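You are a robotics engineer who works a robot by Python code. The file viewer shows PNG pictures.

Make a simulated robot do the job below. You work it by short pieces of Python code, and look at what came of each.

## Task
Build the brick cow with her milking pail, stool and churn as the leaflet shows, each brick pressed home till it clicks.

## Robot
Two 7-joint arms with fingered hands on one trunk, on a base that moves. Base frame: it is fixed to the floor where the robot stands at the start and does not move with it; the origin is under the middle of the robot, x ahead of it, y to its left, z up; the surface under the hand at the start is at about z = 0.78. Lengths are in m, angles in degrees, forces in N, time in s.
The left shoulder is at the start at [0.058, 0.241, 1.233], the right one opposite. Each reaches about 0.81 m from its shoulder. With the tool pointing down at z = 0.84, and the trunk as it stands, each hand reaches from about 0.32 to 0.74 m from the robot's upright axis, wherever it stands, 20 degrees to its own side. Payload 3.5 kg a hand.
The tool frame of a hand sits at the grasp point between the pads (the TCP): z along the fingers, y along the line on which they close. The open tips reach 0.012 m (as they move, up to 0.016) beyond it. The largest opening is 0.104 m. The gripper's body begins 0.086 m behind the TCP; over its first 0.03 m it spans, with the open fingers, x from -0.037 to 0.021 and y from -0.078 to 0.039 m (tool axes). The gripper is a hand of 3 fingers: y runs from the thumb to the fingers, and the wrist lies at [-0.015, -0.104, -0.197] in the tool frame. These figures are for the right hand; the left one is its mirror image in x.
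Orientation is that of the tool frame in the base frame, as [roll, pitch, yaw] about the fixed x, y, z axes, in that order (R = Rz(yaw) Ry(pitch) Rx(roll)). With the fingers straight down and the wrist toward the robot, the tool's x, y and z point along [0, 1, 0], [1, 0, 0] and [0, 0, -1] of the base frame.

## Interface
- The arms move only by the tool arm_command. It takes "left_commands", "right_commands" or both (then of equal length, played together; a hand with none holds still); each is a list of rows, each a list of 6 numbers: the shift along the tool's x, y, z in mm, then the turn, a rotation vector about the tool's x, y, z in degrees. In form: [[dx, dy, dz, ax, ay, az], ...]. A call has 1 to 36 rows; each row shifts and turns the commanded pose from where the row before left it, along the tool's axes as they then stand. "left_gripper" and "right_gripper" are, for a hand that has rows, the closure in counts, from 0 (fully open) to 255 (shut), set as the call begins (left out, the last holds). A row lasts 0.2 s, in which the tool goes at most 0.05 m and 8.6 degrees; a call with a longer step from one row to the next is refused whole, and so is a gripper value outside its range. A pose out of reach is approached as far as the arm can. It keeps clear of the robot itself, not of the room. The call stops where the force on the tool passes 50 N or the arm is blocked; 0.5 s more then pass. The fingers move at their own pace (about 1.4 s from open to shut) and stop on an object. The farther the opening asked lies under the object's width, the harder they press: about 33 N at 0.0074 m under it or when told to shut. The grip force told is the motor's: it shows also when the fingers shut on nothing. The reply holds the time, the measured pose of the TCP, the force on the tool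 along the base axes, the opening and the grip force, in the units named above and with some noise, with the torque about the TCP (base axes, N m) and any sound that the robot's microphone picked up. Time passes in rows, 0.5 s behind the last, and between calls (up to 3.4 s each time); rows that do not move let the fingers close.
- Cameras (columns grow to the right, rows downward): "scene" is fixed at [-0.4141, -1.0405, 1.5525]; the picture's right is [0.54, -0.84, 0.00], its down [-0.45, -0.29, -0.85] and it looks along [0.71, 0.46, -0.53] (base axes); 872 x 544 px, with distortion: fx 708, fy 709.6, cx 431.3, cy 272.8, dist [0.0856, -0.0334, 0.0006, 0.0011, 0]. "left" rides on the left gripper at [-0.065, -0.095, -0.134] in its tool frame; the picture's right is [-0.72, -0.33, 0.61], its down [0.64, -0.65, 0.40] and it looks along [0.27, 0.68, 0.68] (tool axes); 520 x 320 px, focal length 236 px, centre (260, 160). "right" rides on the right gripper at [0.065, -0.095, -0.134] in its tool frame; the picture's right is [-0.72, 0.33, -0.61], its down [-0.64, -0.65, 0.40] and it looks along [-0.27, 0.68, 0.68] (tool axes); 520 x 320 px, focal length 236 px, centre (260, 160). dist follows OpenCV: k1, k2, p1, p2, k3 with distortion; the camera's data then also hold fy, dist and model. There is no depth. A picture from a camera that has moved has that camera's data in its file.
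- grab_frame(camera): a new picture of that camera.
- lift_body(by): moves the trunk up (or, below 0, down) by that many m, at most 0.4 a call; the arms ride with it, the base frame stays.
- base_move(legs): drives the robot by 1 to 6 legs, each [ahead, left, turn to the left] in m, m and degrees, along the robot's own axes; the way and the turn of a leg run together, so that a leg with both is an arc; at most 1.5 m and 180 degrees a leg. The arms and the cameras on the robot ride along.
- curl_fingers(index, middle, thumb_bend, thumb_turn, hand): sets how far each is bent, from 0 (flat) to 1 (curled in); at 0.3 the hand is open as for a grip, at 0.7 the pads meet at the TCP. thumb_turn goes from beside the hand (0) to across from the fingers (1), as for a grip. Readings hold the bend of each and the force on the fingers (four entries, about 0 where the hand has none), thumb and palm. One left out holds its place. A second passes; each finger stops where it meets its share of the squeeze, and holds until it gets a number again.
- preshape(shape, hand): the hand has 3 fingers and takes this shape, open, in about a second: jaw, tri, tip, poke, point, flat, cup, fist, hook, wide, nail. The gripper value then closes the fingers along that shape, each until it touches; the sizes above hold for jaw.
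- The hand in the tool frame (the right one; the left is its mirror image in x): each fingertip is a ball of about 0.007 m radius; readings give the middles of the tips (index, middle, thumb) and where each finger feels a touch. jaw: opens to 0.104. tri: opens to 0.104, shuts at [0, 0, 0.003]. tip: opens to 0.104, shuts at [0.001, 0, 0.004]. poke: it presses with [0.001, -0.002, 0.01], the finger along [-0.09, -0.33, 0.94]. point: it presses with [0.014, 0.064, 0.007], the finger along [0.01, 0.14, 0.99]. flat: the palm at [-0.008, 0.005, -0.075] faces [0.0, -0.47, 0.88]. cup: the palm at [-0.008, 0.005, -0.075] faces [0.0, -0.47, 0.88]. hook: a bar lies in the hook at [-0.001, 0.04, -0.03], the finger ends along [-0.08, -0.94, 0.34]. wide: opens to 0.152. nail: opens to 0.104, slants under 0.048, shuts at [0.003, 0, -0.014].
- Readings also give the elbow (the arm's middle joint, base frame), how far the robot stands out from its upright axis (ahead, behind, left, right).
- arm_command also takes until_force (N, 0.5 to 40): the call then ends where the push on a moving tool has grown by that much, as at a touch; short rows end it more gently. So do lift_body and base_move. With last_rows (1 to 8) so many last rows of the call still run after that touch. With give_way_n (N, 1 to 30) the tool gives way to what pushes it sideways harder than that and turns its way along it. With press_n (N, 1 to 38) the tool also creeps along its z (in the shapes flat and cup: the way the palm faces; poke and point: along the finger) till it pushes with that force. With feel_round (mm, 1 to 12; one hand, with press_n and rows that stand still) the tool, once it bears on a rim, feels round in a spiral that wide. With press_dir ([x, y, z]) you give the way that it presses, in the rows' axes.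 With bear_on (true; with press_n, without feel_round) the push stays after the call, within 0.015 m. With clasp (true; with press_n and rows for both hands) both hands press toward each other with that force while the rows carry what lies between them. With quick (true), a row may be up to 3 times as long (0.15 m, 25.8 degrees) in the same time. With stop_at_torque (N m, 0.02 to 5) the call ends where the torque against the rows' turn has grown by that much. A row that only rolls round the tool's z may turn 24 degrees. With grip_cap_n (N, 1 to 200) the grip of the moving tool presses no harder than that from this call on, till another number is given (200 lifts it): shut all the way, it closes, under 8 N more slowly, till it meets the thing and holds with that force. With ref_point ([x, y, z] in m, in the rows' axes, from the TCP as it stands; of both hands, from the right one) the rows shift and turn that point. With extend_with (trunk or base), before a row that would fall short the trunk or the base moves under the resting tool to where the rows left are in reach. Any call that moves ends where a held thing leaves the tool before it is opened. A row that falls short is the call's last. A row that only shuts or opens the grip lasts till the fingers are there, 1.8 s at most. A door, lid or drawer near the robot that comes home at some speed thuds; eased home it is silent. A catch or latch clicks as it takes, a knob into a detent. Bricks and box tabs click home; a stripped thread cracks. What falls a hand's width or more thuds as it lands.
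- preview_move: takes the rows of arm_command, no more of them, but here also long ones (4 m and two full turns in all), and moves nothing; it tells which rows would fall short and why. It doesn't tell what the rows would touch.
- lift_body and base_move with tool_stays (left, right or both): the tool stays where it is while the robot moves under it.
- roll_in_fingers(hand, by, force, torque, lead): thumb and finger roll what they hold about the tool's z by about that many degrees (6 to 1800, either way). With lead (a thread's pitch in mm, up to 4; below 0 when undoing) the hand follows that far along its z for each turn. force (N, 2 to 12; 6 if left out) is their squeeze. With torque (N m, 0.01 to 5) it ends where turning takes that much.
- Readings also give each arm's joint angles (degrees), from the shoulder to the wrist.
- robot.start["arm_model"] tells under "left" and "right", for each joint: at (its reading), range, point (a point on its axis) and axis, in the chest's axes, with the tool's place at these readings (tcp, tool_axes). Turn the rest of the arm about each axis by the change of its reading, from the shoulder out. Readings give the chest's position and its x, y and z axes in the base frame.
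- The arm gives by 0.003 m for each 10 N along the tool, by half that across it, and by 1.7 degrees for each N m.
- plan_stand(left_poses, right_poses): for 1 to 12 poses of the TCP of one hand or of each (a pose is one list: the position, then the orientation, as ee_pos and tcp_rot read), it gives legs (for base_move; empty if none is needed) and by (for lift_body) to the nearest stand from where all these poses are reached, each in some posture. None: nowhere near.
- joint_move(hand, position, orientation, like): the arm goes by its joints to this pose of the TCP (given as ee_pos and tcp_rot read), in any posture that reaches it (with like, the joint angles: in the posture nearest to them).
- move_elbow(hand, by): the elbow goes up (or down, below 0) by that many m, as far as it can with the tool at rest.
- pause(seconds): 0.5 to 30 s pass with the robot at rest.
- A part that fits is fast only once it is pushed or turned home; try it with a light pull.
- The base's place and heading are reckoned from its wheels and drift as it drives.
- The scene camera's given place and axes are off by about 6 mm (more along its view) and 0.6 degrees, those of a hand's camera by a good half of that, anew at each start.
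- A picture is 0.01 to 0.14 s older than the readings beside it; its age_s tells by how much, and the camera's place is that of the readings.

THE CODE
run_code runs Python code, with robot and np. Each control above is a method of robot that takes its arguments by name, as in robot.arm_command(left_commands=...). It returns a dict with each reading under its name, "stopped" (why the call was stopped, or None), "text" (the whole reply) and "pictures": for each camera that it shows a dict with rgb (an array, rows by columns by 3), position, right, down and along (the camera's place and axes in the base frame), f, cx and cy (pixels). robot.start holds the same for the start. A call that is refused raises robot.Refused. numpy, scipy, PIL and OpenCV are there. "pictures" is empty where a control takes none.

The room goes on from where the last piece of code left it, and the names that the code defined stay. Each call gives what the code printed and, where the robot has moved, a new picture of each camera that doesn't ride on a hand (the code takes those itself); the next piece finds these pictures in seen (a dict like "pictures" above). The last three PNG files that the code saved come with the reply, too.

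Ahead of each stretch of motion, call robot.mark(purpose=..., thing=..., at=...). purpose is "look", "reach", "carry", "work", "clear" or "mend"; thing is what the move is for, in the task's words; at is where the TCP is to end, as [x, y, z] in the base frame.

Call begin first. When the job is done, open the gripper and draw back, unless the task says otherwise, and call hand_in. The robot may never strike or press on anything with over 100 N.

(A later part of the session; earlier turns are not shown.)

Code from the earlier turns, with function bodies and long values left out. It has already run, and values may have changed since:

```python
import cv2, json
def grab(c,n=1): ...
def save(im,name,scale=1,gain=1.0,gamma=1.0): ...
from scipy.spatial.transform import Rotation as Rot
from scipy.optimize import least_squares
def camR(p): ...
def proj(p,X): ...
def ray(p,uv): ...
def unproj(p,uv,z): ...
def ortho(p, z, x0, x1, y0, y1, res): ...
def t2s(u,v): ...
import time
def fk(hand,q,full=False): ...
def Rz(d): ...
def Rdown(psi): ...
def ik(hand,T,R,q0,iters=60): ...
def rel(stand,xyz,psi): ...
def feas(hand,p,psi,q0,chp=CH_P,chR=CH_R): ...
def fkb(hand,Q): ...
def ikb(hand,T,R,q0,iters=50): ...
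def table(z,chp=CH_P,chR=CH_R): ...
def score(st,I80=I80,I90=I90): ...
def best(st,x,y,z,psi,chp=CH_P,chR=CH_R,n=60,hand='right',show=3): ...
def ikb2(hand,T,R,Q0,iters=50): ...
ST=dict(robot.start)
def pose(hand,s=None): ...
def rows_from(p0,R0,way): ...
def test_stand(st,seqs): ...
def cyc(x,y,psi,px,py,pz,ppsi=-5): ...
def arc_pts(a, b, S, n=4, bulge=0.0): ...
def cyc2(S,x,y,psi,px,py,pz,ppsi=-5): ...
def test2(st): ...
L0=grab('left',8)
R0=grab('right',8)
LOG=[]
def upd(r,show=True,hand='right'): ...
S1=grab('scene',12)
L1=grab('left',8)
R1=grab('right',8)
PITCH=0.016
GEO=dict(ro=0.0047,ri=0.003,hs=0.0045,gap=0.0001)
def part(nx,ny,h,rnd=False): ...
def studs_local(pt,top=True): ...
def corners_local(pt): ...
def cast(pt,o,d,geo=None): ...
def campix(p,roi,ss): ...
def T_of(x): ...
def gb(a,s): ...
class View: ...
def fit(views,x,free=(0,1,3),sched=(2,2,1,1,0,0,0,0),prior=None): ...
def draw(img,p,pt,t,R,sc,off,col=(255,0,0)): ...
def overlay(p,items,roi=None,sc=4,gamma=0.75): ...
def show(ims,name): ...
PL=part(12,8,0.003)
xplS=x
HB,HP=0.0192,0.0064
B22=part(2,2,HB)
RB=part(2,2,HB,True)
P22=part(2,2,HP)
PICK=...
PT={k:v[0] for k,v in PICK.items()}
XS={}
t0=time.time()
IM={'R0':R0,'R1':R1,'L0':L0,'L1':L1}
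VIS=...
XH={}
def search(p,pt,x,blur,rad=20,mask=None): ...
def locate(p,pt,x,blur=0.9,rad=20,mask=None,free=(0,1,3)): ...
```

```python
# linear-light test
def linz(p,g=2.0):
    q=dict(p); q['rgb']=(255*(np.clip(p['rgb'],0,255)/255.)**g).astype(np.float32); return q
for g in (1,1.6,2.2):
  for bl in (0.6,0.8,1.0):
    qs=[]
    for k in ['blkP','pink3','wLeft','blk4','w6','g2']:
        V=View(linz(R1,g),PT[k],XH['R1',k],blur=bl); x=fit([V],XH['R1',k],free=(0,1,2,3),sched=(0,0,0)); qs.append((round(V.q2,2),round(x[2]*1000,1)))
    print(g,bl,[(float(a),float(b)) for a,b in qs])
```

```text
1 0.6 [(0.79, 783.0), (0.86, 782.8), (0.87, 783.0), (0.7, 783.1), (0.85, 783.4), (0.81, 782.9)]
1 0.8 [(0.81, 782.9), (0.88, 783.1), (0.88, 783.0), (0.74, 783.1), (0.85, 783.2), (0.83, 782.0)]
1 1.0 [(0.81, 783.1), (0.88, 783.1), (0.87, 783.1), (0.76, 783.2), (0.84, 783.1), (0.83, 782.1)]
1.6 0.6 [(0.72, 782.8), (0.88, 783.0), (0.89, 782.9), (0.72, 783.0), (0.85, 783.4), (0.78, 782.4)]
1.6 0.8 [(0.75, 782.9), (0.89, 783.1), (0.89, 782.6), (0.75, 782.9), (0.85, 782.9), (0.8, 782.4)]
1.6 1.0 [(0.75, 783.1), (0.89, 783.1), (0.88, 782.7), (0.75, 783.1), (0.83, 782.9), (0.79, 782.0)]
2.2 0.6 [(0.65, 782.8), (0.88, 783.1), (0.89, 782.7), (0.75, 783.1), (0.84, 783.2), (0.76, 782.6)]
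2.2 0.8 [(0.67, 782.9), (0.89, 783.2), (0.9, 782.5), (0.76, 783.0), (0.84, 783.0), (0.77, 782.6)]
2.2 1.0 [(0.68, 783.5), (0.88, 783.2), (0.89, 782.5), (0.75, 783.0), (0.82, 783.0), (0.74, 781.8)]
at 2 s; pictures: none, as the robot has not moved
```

```python
def corr(p,d):
    q=dict(p); Rc=camR(p); U,_,Vt=np.linalg.svd(Rc); Rc=U@Vt
    q['position']=p['position']+Rc.T@d[:3]
    Rn=Rot.from_rotvec(d[3:6]).as_matrix()@Rc
    q['right'],q['down'],q['along']=Rn
    return q
def rigid(p,d):   # move camera by world planar transform dx,dy,dth
    q=dict(p); R=Rz(np.degrees(d[2])); q['position']=R@p['position']+[d[0],d[1],0]
    for k in('right','down','along'): q[k]=R@p[k]
    return q
names=list(XS); TRAY={k:PICK[k][3] for k in names}
obs=[]
for k in names: obs.append(('S',k,proj(S1,XS[k][:3]+[0,0,PT[k]['h']])[0],0.35))
for (n,k),x in XH.items():
    if (n,k)!=('R1','pinkR'): obs.append((n,k,proj(IM[n],x[:3]+[0,0,PT[k]['h']])[0],0.35))
# fingertips in the scene pictures (thumb, index, middle centres)
def tipsW(s,hand='right'):
    p,R=pose(hand,s); return p+np.array(s[hand+'_fingertips'])@R.T
def unpack(v): return v[0:6],v[6:12],v[12:18],v[18:21],v[21],v[22],v[23:].reshape(-1,2)
def camsof(v):
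    dS,dR,dL,dB,zt,zy,XY=unpack(v)
    return {'S':corr(S1,dS),'R1':corr(R1,dR),'L1':corr(L1,dL),'R0':rigid(corr(R0,dR),dB),'L0':rigid(corr(L0,dL),dB)}
def res(v):
    dS,dR,dL,dB,zt,zy,XY=unpack(v); C=camsof(v); r=[]
    for n,k,uv,s in obs:
        i=names.index(k); r+=list((proj(C[n],[XY[i,0],XY[i,1],(zt+zy if TRAY[k] else zt)+PT[k]['h']])[0]-uv)/s)
    r+=list(dS/[.006,.006,.01,.01,.01,.01])+list(dR/[.003,.003,.003,.005,.005,.005])+list(dL/[.003,.003,.003,.005,.005,.005])+list(dB/[.005,.005,.007])+[(zt-0.78)/0.005,(zy-0.003)/0.003]
    return np.array(r)
v0=np.r_[np.zeros(21),0.78,0.003,np.array([XS[k][:2] for k in names]).ravel()]
sol=least_squares(res,v0,loss='soft_l1',x_scale=0.003); dS,dR,dL,dB,zt,zy,XY=unpack(sol.x)
sd=np.sqrt(np.diag(np.linalg.inv(sol.jac.T@sol.jac)))
print('S',dS,'\nR',dR,sd[6:12],'\nL',dL,'\nB',dB,zt,zy,sd[21:23]); print(np.sqrt(np.mean(res(sol.x)**2)))
for i,k in enumerate(names): print(k,XY[i],((XY[i]-XS[k][:2])*1000).round(1))
```

```text
S [ 0.0011  0.0057  0.01   -0.0052 -0.0026 -0.003 ] 
R [-0.0001  0.0007 -0.0067  0.0057  0.0025 -0.0009] [0.0024 0.0026 0.0044 0.0053 0.0046 0.0035] 
L [-0.0003 -0.0021  0.0042  0.0052  0.0041  0.0018] 
B [ 0.0004 -0.0041 -0.0075] 0.7812058162378122 0.006331283436360432 [0.0038 0.0008]
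0.6202396613042377
blkA [0.5641 0.2038] [ 9.6 -1.6]
blk3 [0.4115 0.2488] [11.4 -1.3]
g3 [0.3013 0.2638] [ 9.  -5.2]
blkP [0.3014 0.1659] [  5.6 -10.5]
pink3 [0.3752 0.1161] [ 5.8 -8.9]
wLeft [0.3165 0.0911] [ 4.9 -9.3]
blk4 [0.3936 0.0476] [ 4.3 -8.5]
w6 [ 0.381 -0.061] [ 2.8 -9.4]
wP [0.2011 0.1581] [ 6.4 -9.7]
brR [0.1907 0.0519] [ 5.6 -9.5]
wHid [ 0.1994 -0.0021] [ 5.1 -9.1]
g2 [ 0.2902 -0.0861] [ 3.1 -8.7]
wNear [ 0.2311 -0.1761] [ 3.6 -7.9]
g1 [ 0.3515 -0.236 ] [ 2.2 -7.4]
brP [ 0.4353 -0.1504] [ 2.5 -7.4]
pinkR [0.5246 0.01  ] [ 7.  -4.3]
wFar [ 0.5537 -0.1051] [ 6.6 -3.6]
blue [ 0.5865 -0.1932] [ 4.7 -4.3]
blkB [ 0.4716 -0.3426] [ 3.5 -4.2]
wRight [ 0.3774 -0.403 ] [ 6.1 -1.8]
at 2 s; pictures: none, as the robot has not moved
```

```python
from scipy.interpolate import BSpline
def psi_of(R): return np.degrees(np.arctan2(R[1,1],R[0,1]))
def plan(ctrl,R1_,hand='right',vmax=0.04,wmax=7.5,rot_span=(0.0,1.0),tail=0,nmin=2,start=None,ramp=2.5):
    p0,R0_=start or pose(hand)
    Pn=np.vstack([p0]+[np.array(c,float) for c in ctrl]); k=min(3,len(Pn)-1)
    kn=np.r_[np.zeros(k),np.linspace(0,1,len(Pn)-k+1),np.ones(k)]
    u=np.linspace(0,1,400); X=BSpline(kn,Pn,k)(u)
    ds=np.r_[0,np.linalg.norm(np.diff(X,axis=0),axis=1)]; s=np.cumsum(ds); sn=s/s[-1] if s[-1]>1e-6 else u
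    a=np.clip((sn-rot_span[0])/(rot_span[1]-rot_span[0]),0,1); a=0.5*a+0.5*a*a*(3-2*a)
    rv=Rot.from_matrix(R0_.T@R1_).as_rotvec(); ang=np.degrees(np.linalg.norm(rv))
    cost=np.cumsum(np.maximum(ds/vmax,np.r_[0,np.diff(a)]*ang/wmax))+1e-9*np.arange(400); Ct=cost[-1]
    n=nmin
    while True:
        w=np.minimum(1,np.minimum((np.arange(n)+0.7)/ramp,(n-np.arange(n)-0.4)/ramp))
        if w.sum()>=Ct: break
        n+=1
    cs=np.cumsum(w)/w.sum()*Ct
    way=[(np.array([np.interp(c,cost,X[:,i]) for i in range(3)]),R0_@Rot.from_rotvec(rv*np.interp(c,cost,a)).as_matrix()) for c in cs]
    plan.way=way
    return rows_from(p0,R0_,way)+[[0.0]*6]*tail
def go(ctrl,R1_,grip=None,check=True,kw={},hand='right',**k):
    rows=plan(ctrl,R1_,hand=hand,**k)
    if check:
        t=robot.preview_move(**{hand+'_commands':rows})['text']
        if not t.startswith('every'): print('PREVIEW:',t); raise RuntimeError('short')
    a={hand+'_commands':rows}; a.update(kw)
    if grip is not None: a[hand+'_gripper']=int(grip)
    r=upd(robot.arm_command(**a),hand=hand); return r
SHOTS={}
def shot(name,n=4):
    p=grab('right',n); p['tcp']=pose('right'); p['tips']=np.array(ST['right_fingertips']); SHOTS[name]=p; return p
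XW={k:np.array([XY[i,0],XY[i,1],zt+zy*TRAY[k],XS[k][3]]) for i,k in enumerate(names)}
for k in names:
    ys=[XH[n,k][3] for n in IM if (n,k) in XH]+[XS[k][3]]; XW[k][3]=np.mean(ys)
b=XW['blkB']; psi=b[3]-90; Rg=Rdown(psi)
tgt=b[:3]+Rg@[0.002,0,0]; tgt[2]=0.845
robot.mark(purpose='reach',thing='black 2x2 brick',at=[float(tgt[0]),float(tgt[1]),0.80])
r=go([(0.44,-0.14,0.95),(tgt[0],tgt[1],0.89),tgt],Rg,grip=100,tail=1)
print(tgt,psi,r['right_fingertips'],r['right_joint angles'],r['right_elbow'])
p=shot('blkB_h'); print(p['position'],p['age_s'])
show(overlay(corr(p,dR),[(PT[k],XW[k]) for k in XW],sc=3),'a.png')
```

```text
t 5.1 stopped: None | pos [0.4713, -0.3393, 0.8478] [-180.0, 0.1, 66.2] F [-0.6, 0.1, 0.5] w 0.0629 gf 0.0
   extra {"right joints allow a turn about the tool's z of": [90.0, -10.0]}
[ 0.4724 -0.3408  0.845 ] -23.396628259069445 [[0.0058, 0.0383, 0.0046], [-0.0099, 0.0387, 0.0037], [-0.0003, -0.0389, 0.0026]] [8.6, 91.8, -45.4, 78.2, 51.2, -27.1, 78.9] [0.1542, -0.326, 1.2212]
[ 0.4106 -0.2417  0.9821] 0.05
at 5 s; pictures: scene, a.png
```

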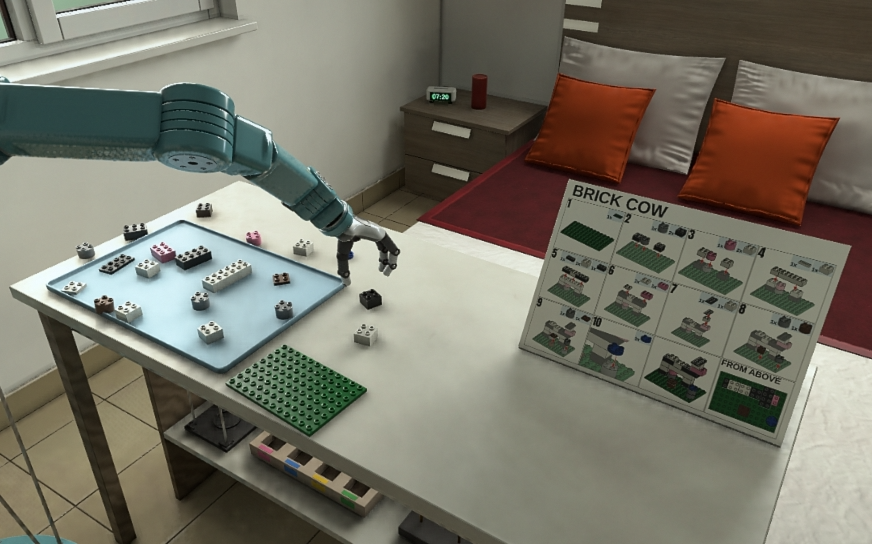

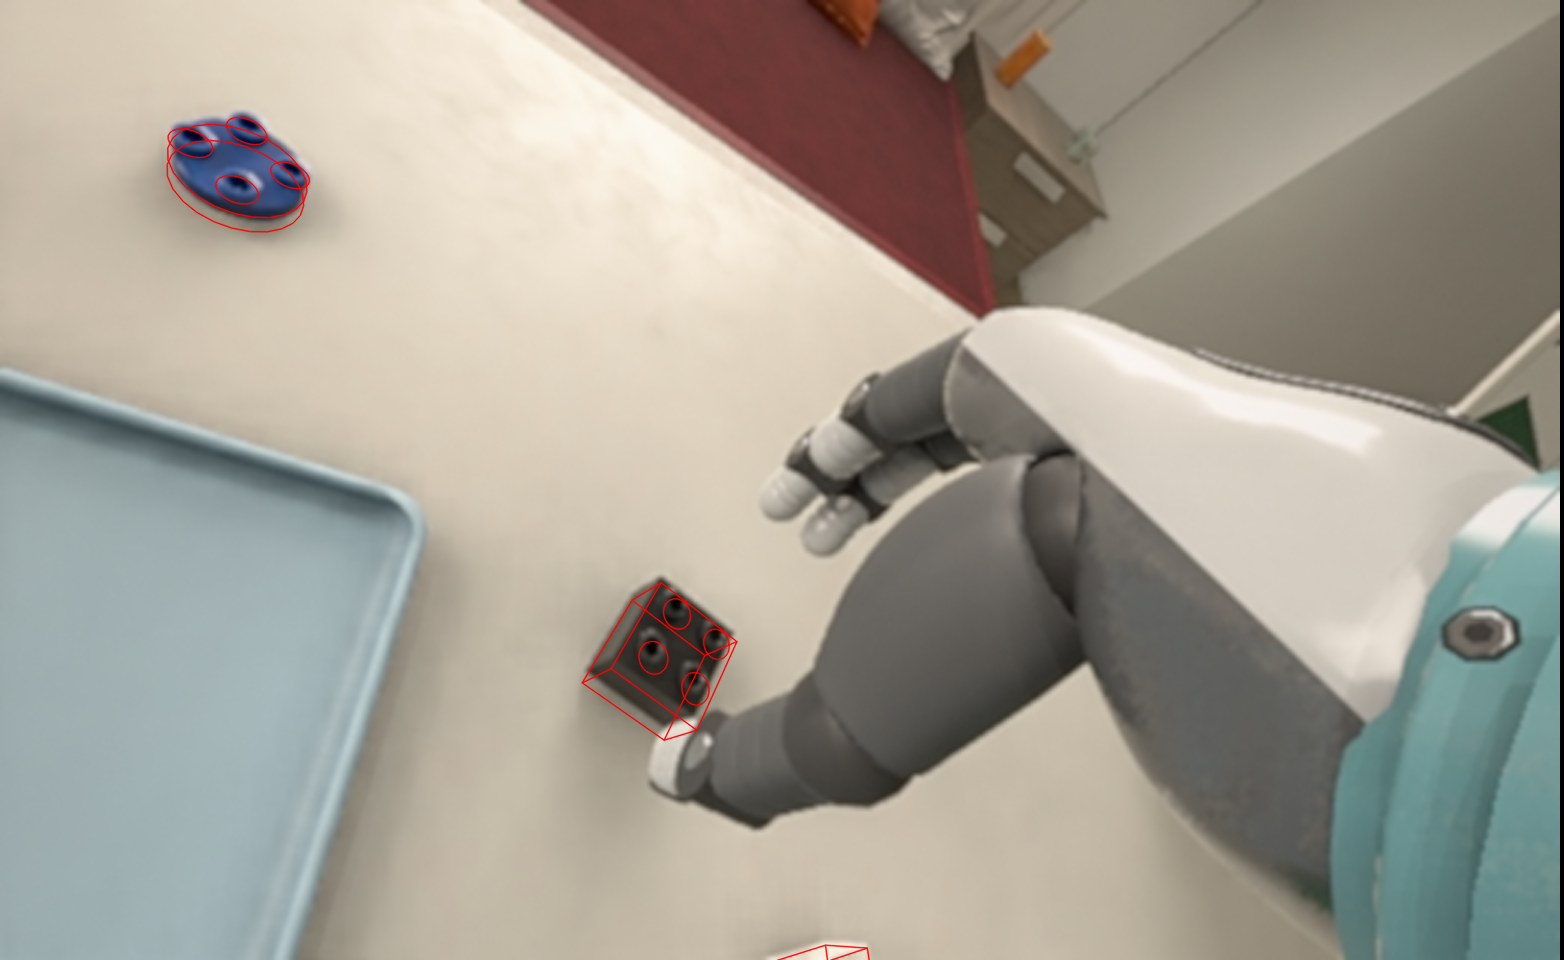

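```python
pS,RS=pose('right',robot.start)
CAM_t=RS.T@(R0['position']-pS); CAM_R=camR(R0)@RS   # rows: cam axes in tool frame
print(CAM_t,CAM_R)
def tcp_from(p):
    R=camR(p).T@CAM_R; U,_,Vt=np.linalg.svd(R); R=U@Vt
    return p['position']-R@CAM_t,R
for i in range(4):
    q=grab('right'); t,R=tcp_from(q); print(t,Rot.from_matrix(R).as_euler('xyz',degrees=True), q['position'])
def draw_tips(im,p,tips,sc,off=(0,0),col=(0,255,0)):
    uv=proj(p,tips); d=np.linalg.norm(tips-p['position'],axis=1)
    for (u,v),dd in zip(uv,d):
        cv2.circle(im,(int(((u-off[0]+.5)*sc-.5)*16),int(((v-off[1]+.5)*sc-.5)*16)),int(0.007/dd*p['f']*sc*16),col,1,cv2.LINE_AA,4)
    return im
t,R=tcp_from(p); tw=t+p['tips']@R.T
im=overlay(corr(p,dR),[],(180,120,330,290),7); draw_tips(im,corr(p,dR),tw,7,(180,120)); draw_tips(im,p,tw,7,(180,120),(255,0,0))
S2=grab('scene',6)
im2=overlay(corr(S2,dS),[],(320,220,420,320),10); draw_tips(im2,corr(S2,dS),tw,10,(320,220))
show([im,im2],'a.png')
```

```text
[ 0.0644 -0.0943 -0.1348] [[-0.7175  0.3276 -0.6148]
 [-0.6431 -0.6504  0.4042]
 [-0.2675  0.6853  0.6773]]
[ 0.4709 -0.3389  0.8474] [179.9799   0.0871  66.1887] [ 0.4106 -0.2417  0.9821]
[ 0.4709 -0.3389  0.8474] [179.9799   0.0871  66.1887] [ 0.4106 -0.2417  0.9821]
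[ 0.4709 -0.3389  0.8474] [179.9799   0.0871  66.1887] [ 0.4106 -0.2417  0.9821]
[ 0.4709 -0.3389  0.8474] [179.9799   0.0871  66.1887] [ 0.4106 -0.2417  0.9821]
at 5 s; pictures: none, as the robot has not moved
```

View /workdir/runs/start0/a.png

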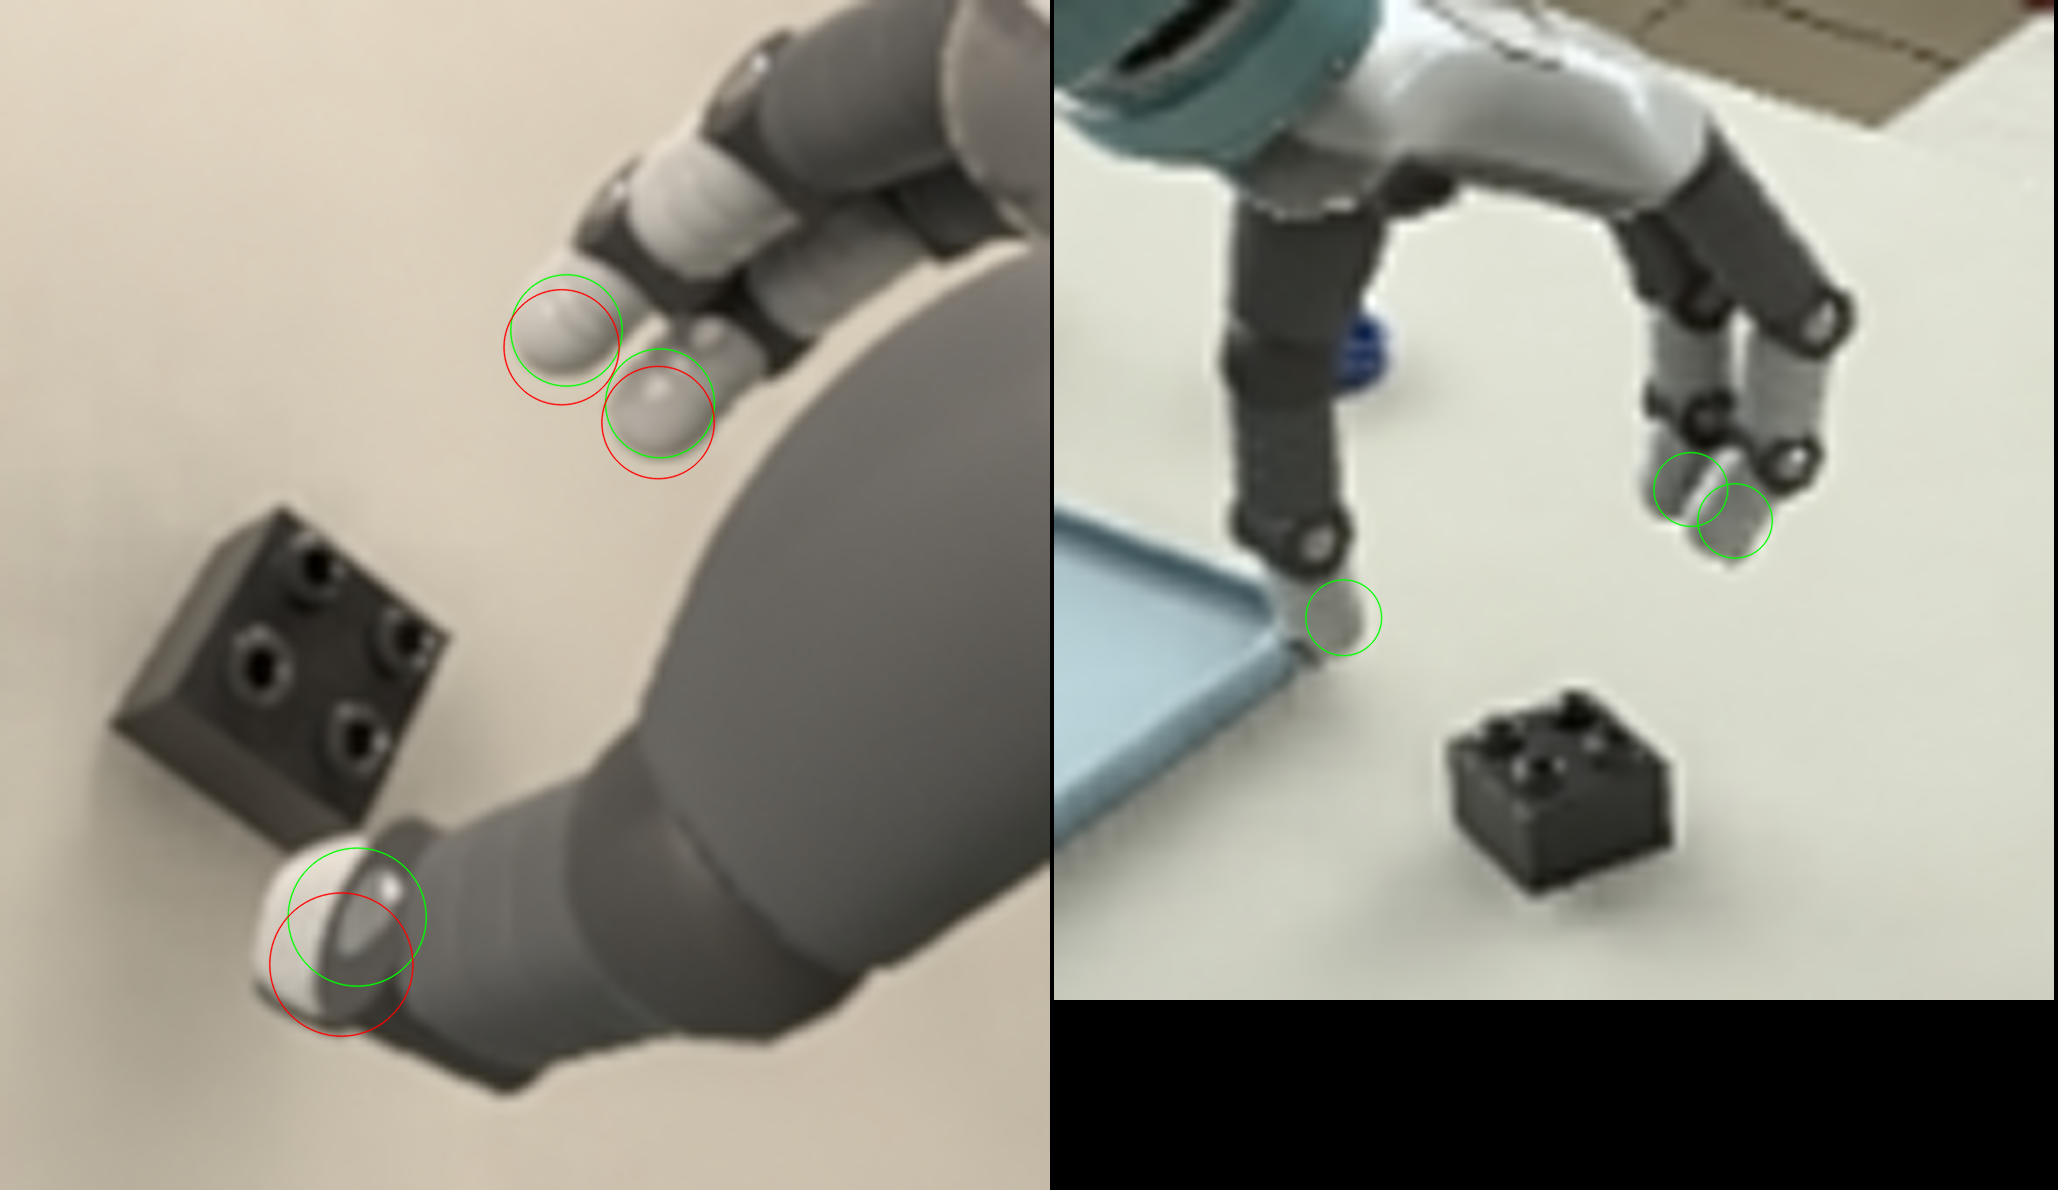

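```python
def fitd(views,x,dirs,sched=(1,1,0.5,0,0,0),prior=None,gain=1.15):
    # dirs: rows = step vectors in parameter space
    x=np.array(x,float); D=np.array(dirs,float); a=np.zeros(len(D)); x0=x.copy()
    for ex in sched:
        Hh=np.zeros((len(D),)*2); g=np.zeros(len(D))
        for v in views:
            v.extra=ex; v.setmask(x0+a@D)
            Tf0=v.Tf; v.Tf=lambda aa,Tf0=Tf0: Tf0(x0+aa@D)
            try: J,r=v.lin(a,range(len(D)),np.ones(len(D)))
            finally: v.Tf=Tf0
            Hh+=J.T@J/10; g+=J.T@r/10
        if prior is not None:
            W=1/np.array(prior,float)**2; Hh+=np.diag(W); g-=W*a
        da=np.linalg.solve(Hh+1e-6*np.eye(len(D)),g)*gain; da/=max(1,np.abs(da).max()/6); a+=da
    fitd.sd=np.sqrt(np.diag(np.linalg.inv(Hh+1e-6*np.eye(len(D))))); fitd.a=a
    return x0+a@D
def polymask(polys,sc=1,off=(0,0),dil=2):
    m=np.zeros((320,520),np.uint8)
    for pg in polys: cv2.fillPoly(m,[np.int32(np.round(np.array(pg)/sc+off))],1)
    return cv2.dilate(m,np.ones((2*dil+1,2*dil+1),np.uint8))>0
M_OPEN=polymask([[(648,765),(660,728),(700,710),(730,714),(790,692),(812,672),(822,610),(860,550),(835,552),(805,552),(795,520),(765,515),(760,490),(810,430),(865,375),(985,312),(1060,308),(1559,460),(1559,959),(1335,959),(1090,665),(870,806),(760,827),(690,800),(650,785)]],3)
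p=SHOTS['blkB_h']; pc=corr(p,dR)
HOBS=[]   # (shot, part name, uv of top centre)
def note_obs(sn,k,x,pc): HOBS.append((sn,k,proj(pc,np.array(x[:3])+[0,0,PT[k]['h']])[0]))
for k in ['blkB','blue']:
    x,V=locate(pc,PT[k],XW[k],rad=8,mask=M_OPEN); print(k,x,V.q); note_obs('blkB_h',k,x,pc); XW[k][3]=x[3]
    rd=x[:3]+[0,0,PT[k]['h']]-pc['position']; rd/=np.linalg.norm(rd)
    y=fitd([V],x,[[3e-4,0,0,0],[0,3e-4,0,0],np.r_[rd*0.003,0],[0,0,0,1]],sched=(0,0,0,0)); print('  with range',y,fitd.a,fitd.sd)
TIPOBS=[('blkB_h',0,np.array([562,325])/7+[180,120]-0.43),('blkB_h',1,np.array([657,405])/7+[180,120]-0.43)]
STIP=[(tw[1],np.array([1730-1054,522])/10+[320,220]-0.45)]
def res2(v):
    dS,dR,dL,dB,zt,zy,XY=unpack(v); r=list(res(v))
    for sn,k,uv in HOBS:
        i=names.index(k); r+=list((proj(corr(SHOTS[sn],dR),[XY[i,0],XY[i,1],(zt+zy if TRAY[k] else zt)+PT[k]['h']])[0]-uv)/0.35)
    for sn,j,uv in TIPOBS:
        s=SHOTS[sn]; t,R=tcp_from(s); r+=list((proj(corr(s,dR),t+R@s['tips'][j])[0]-uv)/0.8)
    for X,uv in STIP: r+=list((proj(corr(S1,dS),X)[0]-uv)/0.6)
    return np.array(r)
def runBA():
    global sol,dS,dR,dL,dB,zt,zy,XY
    sol=least_squares(res2,sol.x,loss='soft_l1',x_scale=0.003); dS,dR,dL,dB,zt,zy,XY=unpack(sol.x)
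    sd=np.sqrt(np.diag(np.linalg.inv(sol.jac.T@sol.jac)))
    print('S',dS,'\nR',dR,sd[6:12],'\nB',dB,'zt',zt,zy,sd[21:23],'rms',np.sqrt(np.mean(res2(sol.x)**2)))
    for i,k in enumerate(names): XW[k][:3]=[XY[i,0],XY[i,1],zt+zy*TRAY[k]]
runBA(); print(XW['blkB'])
for q,s in((R0,LOG and robot.start),(R1,LOG[0]),(p,LOG[1])):
    t,R=pose('right',s); print(R.T@(q['position']-t))
```

```text
blkB [ 0.4744 -0.342   0.7812 66.4988] 0.8276926290825218
  with range [ 0.4767 -0.3453  0.7751 66.5898] [0.4926 0.327  2.4383 0.0911] [0.1672 0.177  0.1591 0.2264]
blue [ 0.5887 -0.1926  0.7812 57.9606] 0.8844285590278805
  with range [ 0.5898 -0.1924  0.7801 57.9646] [ 0.1121 -0.1253  0.4991  0.004 ] [0.3391 0.2679 0.3934 0.3829]
S [ 0.0034  0.0056  0.009  -0.0057 -0.002  -0.0009] 
R [ 0.0001  0.0013 -0.0065  0.0044  0.0013  0.0006] [0.0009 0.0009 0.0014 0.0035 0.0039 0.0028] 
B [ 0.002  -0.0043 -0.0062] zt 0.7808090516162626 0.006291613790411735 [0.0012 0.0007] rms 0.6239881917409602
[ 0.4742 -0.3428  0.7808 66.4988]
[ 0.0644 -0.0943 -0.1348]
[ 0.0659 -0.0944 -0.1353]
[ 0.0646 -0.0949 -0.1344]
at 5 s; pictures: none, as the robot has not moved
```

```python
CAM_t=np.array([0.065,-0.0947,-0.1346])
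def cur():
    return tcp_from(grab('right'))
_pose=pose
def pose(hand,s=None):
    if s is None and hand=='right': return cur()
    return _pose(hand,s)
def rep(tgt=None,Rt=None):
    t,R=cur(); s='tcp %s psi %.2f tilt %s'%(t,psi_of(R),np.degrees(R[:2,2]).round(2))
    if tgt is not None: s+=' err mm %s'%(((t-tgt)*1000).round(1))
    if Rt is not None: s+=' rot err %s'%(np.degrees(Rot.from_matrix(R@Rt.T).as_rotvec()).round(2))
    print(s); return t,R
b=XW['blkB']; psi=b[3]-90; Rg=Rdown(psi)
tgt=b[:3]+Rg@[0.002,0,0]; tgt[2]=0.7990
r=go([(tgt[0],tgt[1],0.82),tgt],Rg,vmax=0.02); rep(tgt,Rg)
p=shot('blkB_g0')
r=upd(robot.arm_command(right_commands=[[0]*6],right_gripper=255)); print(r['text'][r['text'].find('right_ee'):]); rep(tgt,Rg)
p2=shot('blkB_g1')
show([overlay(corr(q,dR),[(PT['blkB'],XW['blkB'])],(190,130,330,290),6) for q in (p,p2)],'a.png')
```

```text
t 6.4 stopped: None | pos [0.4761, -0.3406, 0.7975] [-179.9, 0.1, 66.8] F [-0.7, 0.4, -0.2] w 0.0629 gf 0.1
   extra {"right joints allow a turn about the tool's z of": [80.0, -10.0]}
tcp [ 0.4758 -0.3393  0.7985] psi -23.33 tilt [-0.06 -0.  ] err mm [ 0.8  1.7 -0.5] rot err [-0.    0.06  0.17]
t 8.7 stopped: None | pos [0.4758, -0.3407, 0.7975] [-179.9, 0.2, 66.8] F [-0.7, 0.6, -0.2] w 0.0207 gf 33.2
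   extra {'left_mean force': [-0.08, -0.08, 0.03], 'right_mean force': [0.16, -0.06, 0.08], 'right_touch': [[0.0037, 0.0137, 0.0039], [-0.0097, 0.013, 0.0026], [0.0026, -0.0175, 0.0032]], "right joints allow a turn about the tool's z of": [80.0, -10.0]}
right_ee_pos: [0.4758, -0.3407, 0.7975]
right_tcp_rot: [-179.9, 0.2, 66.8]
right_contact_force: [-0.7, 0.6, -0.2]
right_mean force: [0.16, -0.06, 0.08]
right_wrist_torque: [0.01, -0.02, 0.05]
right_gripper_width: 0.0207
right_gripper_force: 33.2
right_shape: jaw
right_bend: [0.62, 0.63, 0.59, 1.0]
right_finger forces: [22.7, 10.4, 0.0, 0.0, 33.0, 0.1]
right_fingertips: [[0.0042, 0.0182, 0.0038], [-0.011, 0.0167, 0.0032], [0.002, -0.0216, 0.0027]]
right_touch: [[0.0037, 0.0137, 0.0039], [-0.0097, 0.013, 0.0026], [0.0026, -0.0175, 0.0032]]
right_joint angles: [10.8, 81.4, -44.1, 68.3, 49.0, -26.2, 72.2]
right_elbow: [0.1593, -0.3217, 1.1717]
right joints allow a turn about the tool's z of: [80.0, -10.0]
trunk travel left (down, up): [-0.33, 0.424]
robot x, y, heading: [-0.1836, 0.0991, 30.2]
stands out: [0.548, 0.24, 0.303, 0.77]
chest position: [-0.1526, 0.1179, 1.2357]
chest axes: [[0.8599, 0.4996, -0.1049], [-0.5023, 0.8647, 0.0], [0.0907, 0.0527, 0.9945]]
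tcp [ 0.4755 -0.3395  0.7985] psi -23.34 tilt [-0.08 -0.04] err mm [ 0.5  1.5 -0.5] rot err [-0.04  0.08  0.16]
at 9 s; pictures: scene, a.png
```

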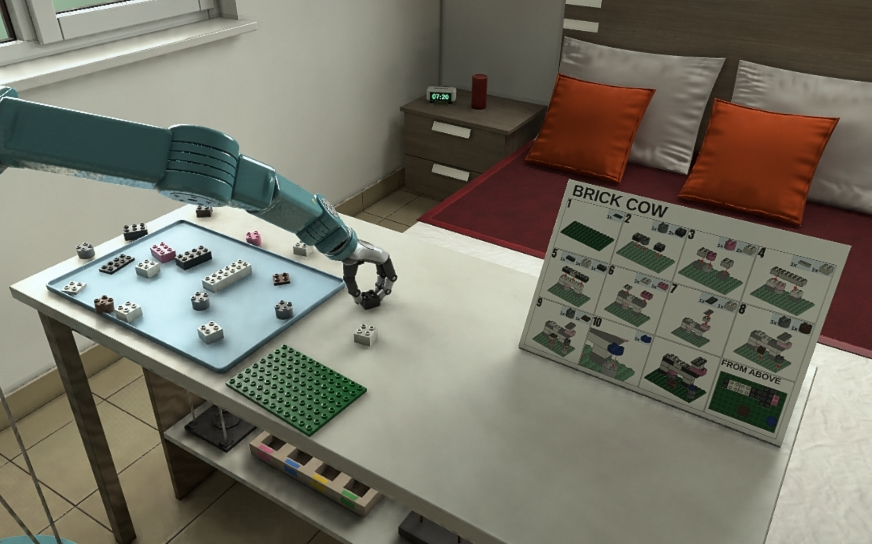

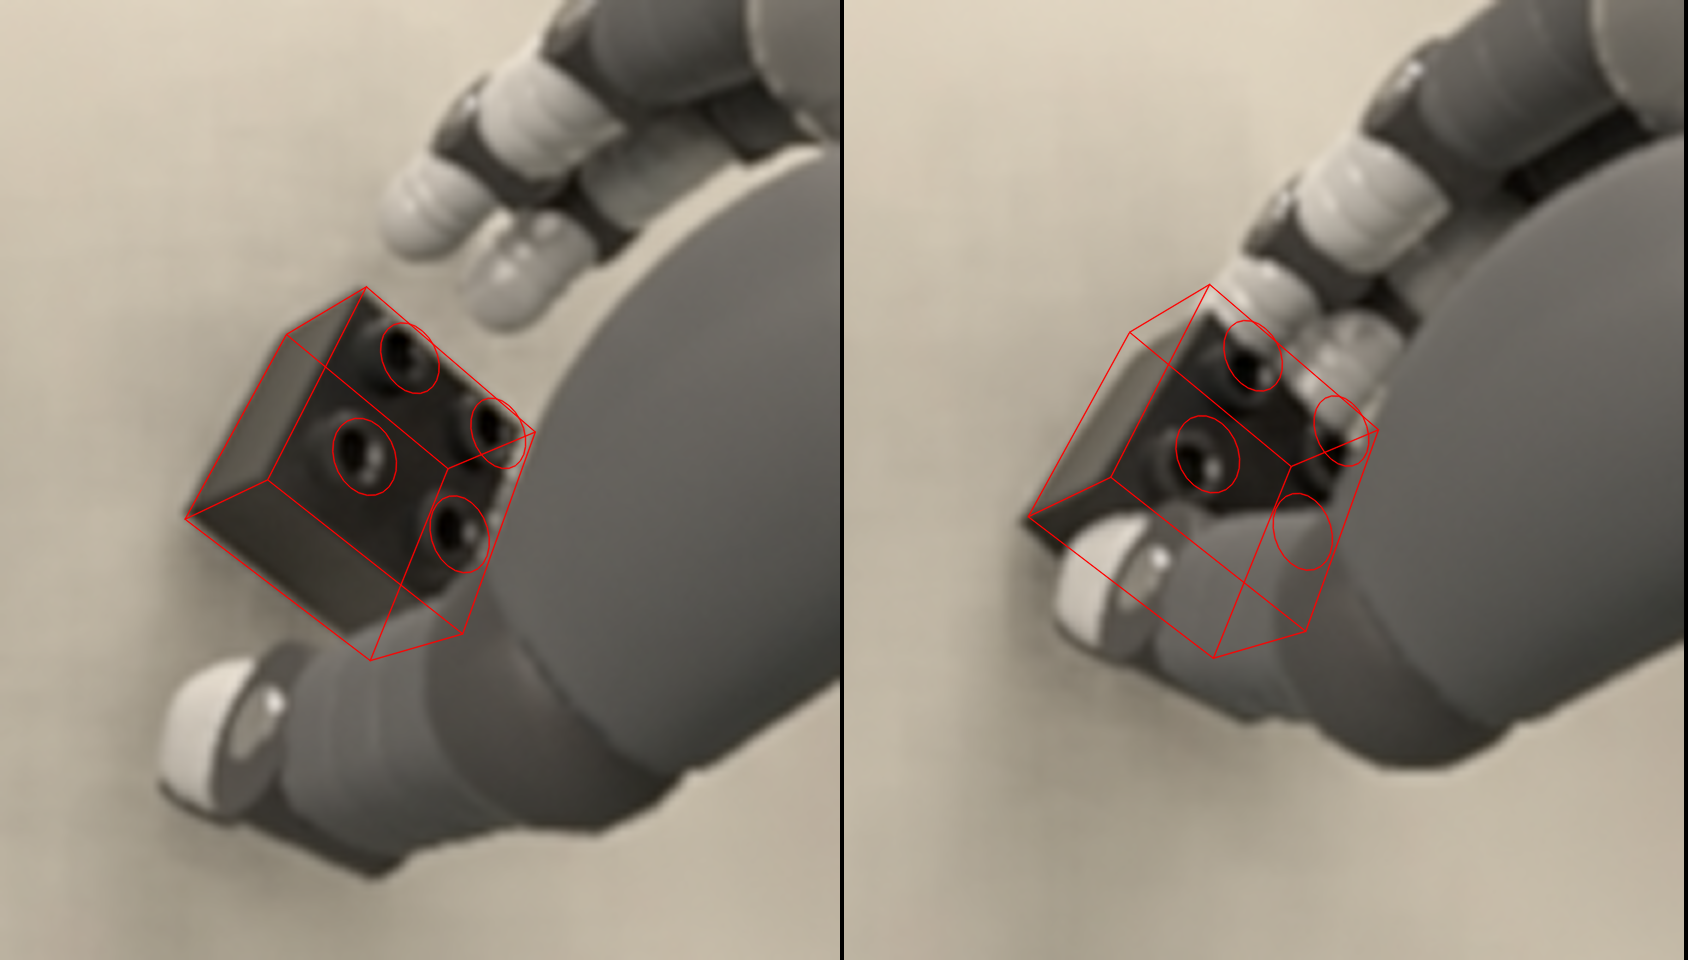

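```python
V=View(corr(S1,dS),PL,np.array([0.214,-0.383,zt,-94.7]),blur=0.6); XPL=fit([V],np.array([0.214,-0.383,zt,-94.7]),sched=(2,2,1,1,0,0)); print(XPL,V.q)
def slot(c0,c1,r0,r1,zlev,xpl=None):
    xpl=XPL if xpl is None else xpl
    t,R=T_of(xpl)
    return t+R@np.array([((c0+c1)/2-5.5)*PITCH,(3.5-(r0+r1)/2)*PITCH,PL['h']+zlev])
s=slot(7,8,1,2,0); psi=XPL[3]+90; Rg=Rdown(psi)
tgt=s+Rg@[0.003,0.002,0]+[0,0,0.0177+0.022]
t,_=cur()
robot.mark(purpose='carry',thing='black 2x2 brick',at=[float(tgt[0]),float(tgt[1]),float(tgt[2]-0.022)])
r=go([(t[0],t[1],0.85),(t[0]-0.03,t[1]-0.01,0.865),(tgt[0]+0.02,tgt[1],0.865),(tgt[0],tgt[1],0.85),tgt],Rg,tail=1); rep(tgt,Rg)
print(r['right_touch'],r['right_fingertips'],r['right_joint angles'])
p=shot('blkB_p0',6)
show(overlay(corr(p,dR),[(PL,XPL)],(0,0,420,320),4),'a.png')
```

```text
[  0.2168  -0.3842   0.7808 -95.0894] 0.8420375627102902
t 11.3 stopped: None | pos [0.2469, -0.4189, 0.8213] [-179.9, 0.1, 85.1] F [1.0, 0.4, 0.6] w 0.0193 gf 32.6
   extra {'right_touch': [[0.0045, 0.0134, 0.0037], [-0.011, 0.0142, 0.0039], [-0.0025, -0.0181, 0.0028]], "right joints allow a turn about the tool's z of": [200.0, -120.0]}
tcp [ 0.2465 -0.42    0.8221] psi -5.10 tilt [-0.   -0.02] err mm [-1.6 -4.  -1.4] rot err [-0.02  0.   -0.01]
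[[0.0045, 0.0134, 0.0037], [-0.011, 0.0142, 0.0039], [-0.0025, -0.0181, 0.0028]] [[0.0035, 0.0179, 0.0038], [-0.0119, 0.0169, 0.0039], [-0.003, -0.0222, 0.0023]] [86.2, 125.7, -134.9, 94.8, -21.0, -0.1, 114.2]
at 11 s; pictures: scene, a.png
```

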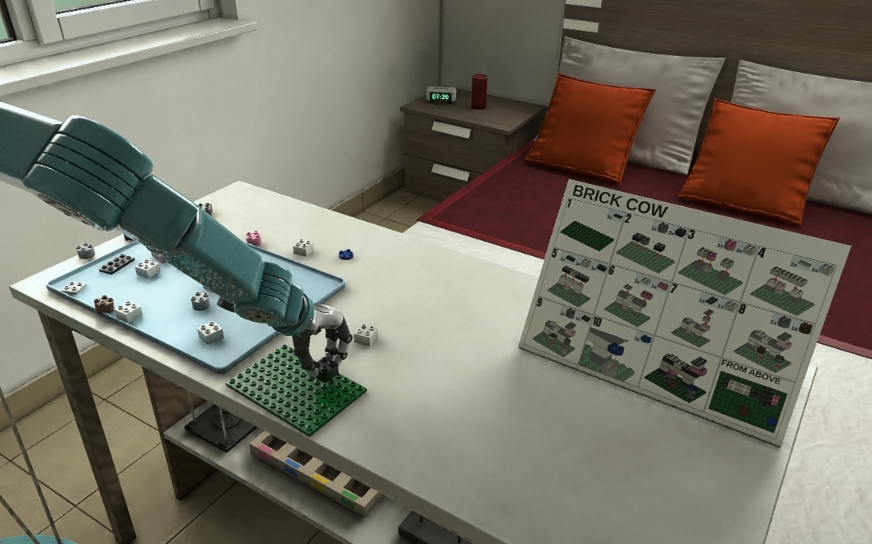

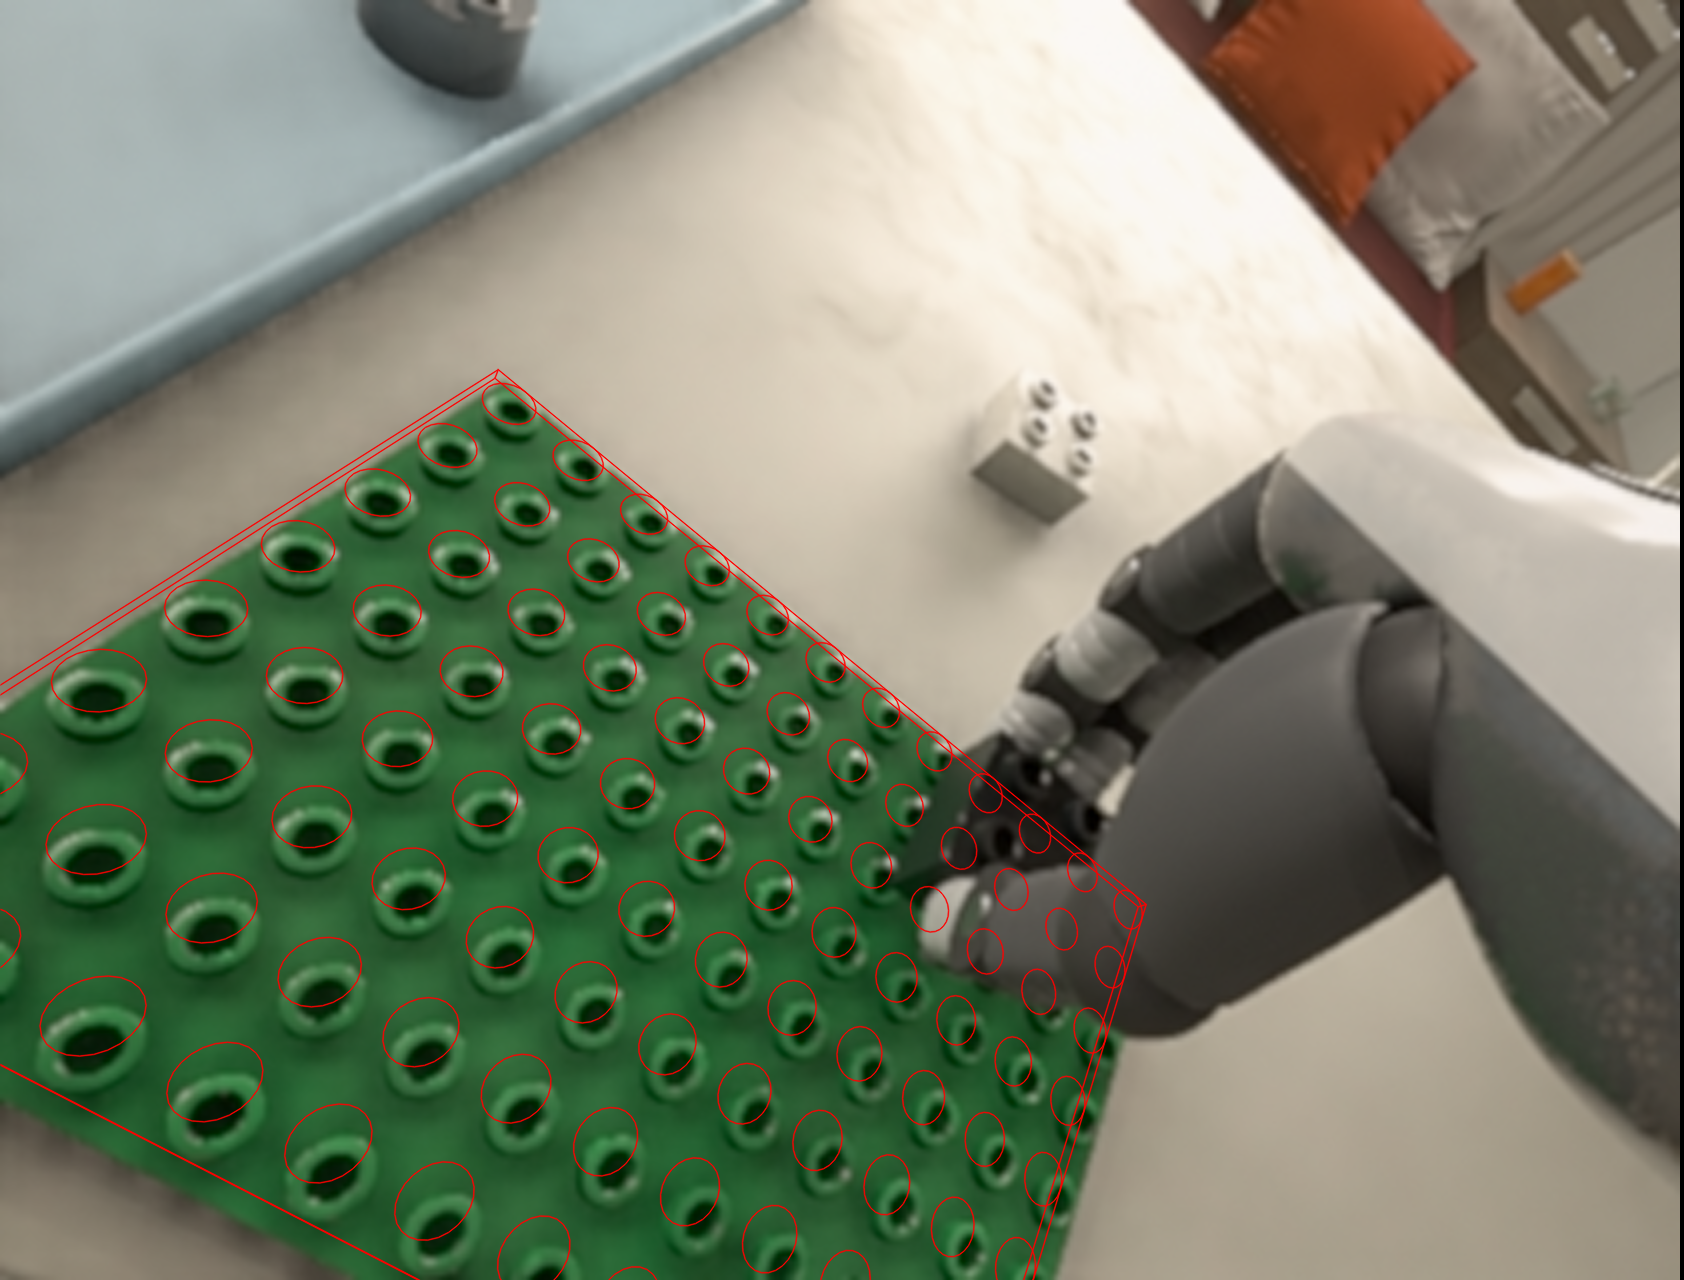

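```python
HAND32=[(916,945),(925,900),(945,875),(985,872),(1010,882),(1085,876),(1100,815),(1125,775),(1075,785),(1040,757),(1005,742),(1000,715),(1025,670),(1110,580),(1140,545),(1290,445),(1350,412),(1500,440),(2079,560),(2079,1279),(1780,1279),(1680,1160),(1530,1030),(1447,880),(1230,1005),(1160,1040),(1115,1032),(1060,998),(950,972)]
M_HOLD=polymask([HAND32],4,dil=2)
def sil_mask(pc,pt,t,R,dil=3):
    m=np.zeros((320,520),np.uint8)
    c=np.vstack([corners_local(pt),corners_local(pt)[4:]*[0.9,0.9,1]+[0,0,GEO['hs']]])@R.T+t
    if ((c-pc['position'])@pc['along']).min()<0.01: return m>0
    cv2.fillConvexPoly(m,cv2.convexHull(np.int32(np.round(proj(pc,c)))),1)
    return cv2.dilate(m,np.ones((2*dil+1,2*dil+1),np.uint8))>0
p=SHOTS['blkB_p0']; pc=corr(p,dR); t,R=tcp_from(p)
hb=np.r_[t+R@[-0.003,-0.002,0.0177],psi_of(R)]
mk=M_HOLD|sil_mask(pc,B22,*T_of(hb))
t0=time.time()
V=View(pc,PL,XPL,blur=0.9,ss=2,mask=mk,hp=3)
x=np.r_[XPL,0,0]
D6=np.diag([3e-4,3e-4,4e-4,0.2,0.3,0.3])
x=fitd([V],x,D6[[0,1,3]],sched=(3,2,1)); print(x,V.q,time.time()-t0)
x=fitd([V],x,D6,sched=(1,0,0,0)); print(x,V.q,V.q2,fitd.sd,time.time()-t0)
xp0=x
for key,vals in (('ro',[0.0044,0.0047,0.005]),('ri',[0.0024,0.0027,0.003,0.0033]),('hs',[0.0035,0.004,0.0045,0.005])):
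    for val in vals:
        V.geo=dict(GEO); V.geo[key]=val
        xx=x.copy()
        if key=='hs': xx[2]+=GEO['hs']-val
        V.lin(xx,[],None); print(key,val,round(V.q2,4))
show(overlay(pc,[(PL,x)],(0,60,320,320),5),'a.png')
```

```text
[  0.2154  -0.3863   0.7808 -94.9418   0.       0.    ] 0.32097820065958216 4.478720188140869
[  0.214   -0.3868   0.7832 -95.0529   0.5038  -0.2032] 0.8526281442788458 0.6844838542065433 [0.0484 0.0338 0.0891 0.0509 0.1082 0.0842] 13.550498962402344
ro 0.0044 0.685
ro 0.0047 0.7027
ro 0.005 0.6959
ri 0.0024 0.7156
ri 0.0027 0.7178
ri 0.003 0.7027
ri 0.0033 0.6653
hs 0.0035 0.677
hs 0.004 0.6919
hs 0.0045 0.7027
hs 0.005 0.706
at 11 s; pictures: a.png
```

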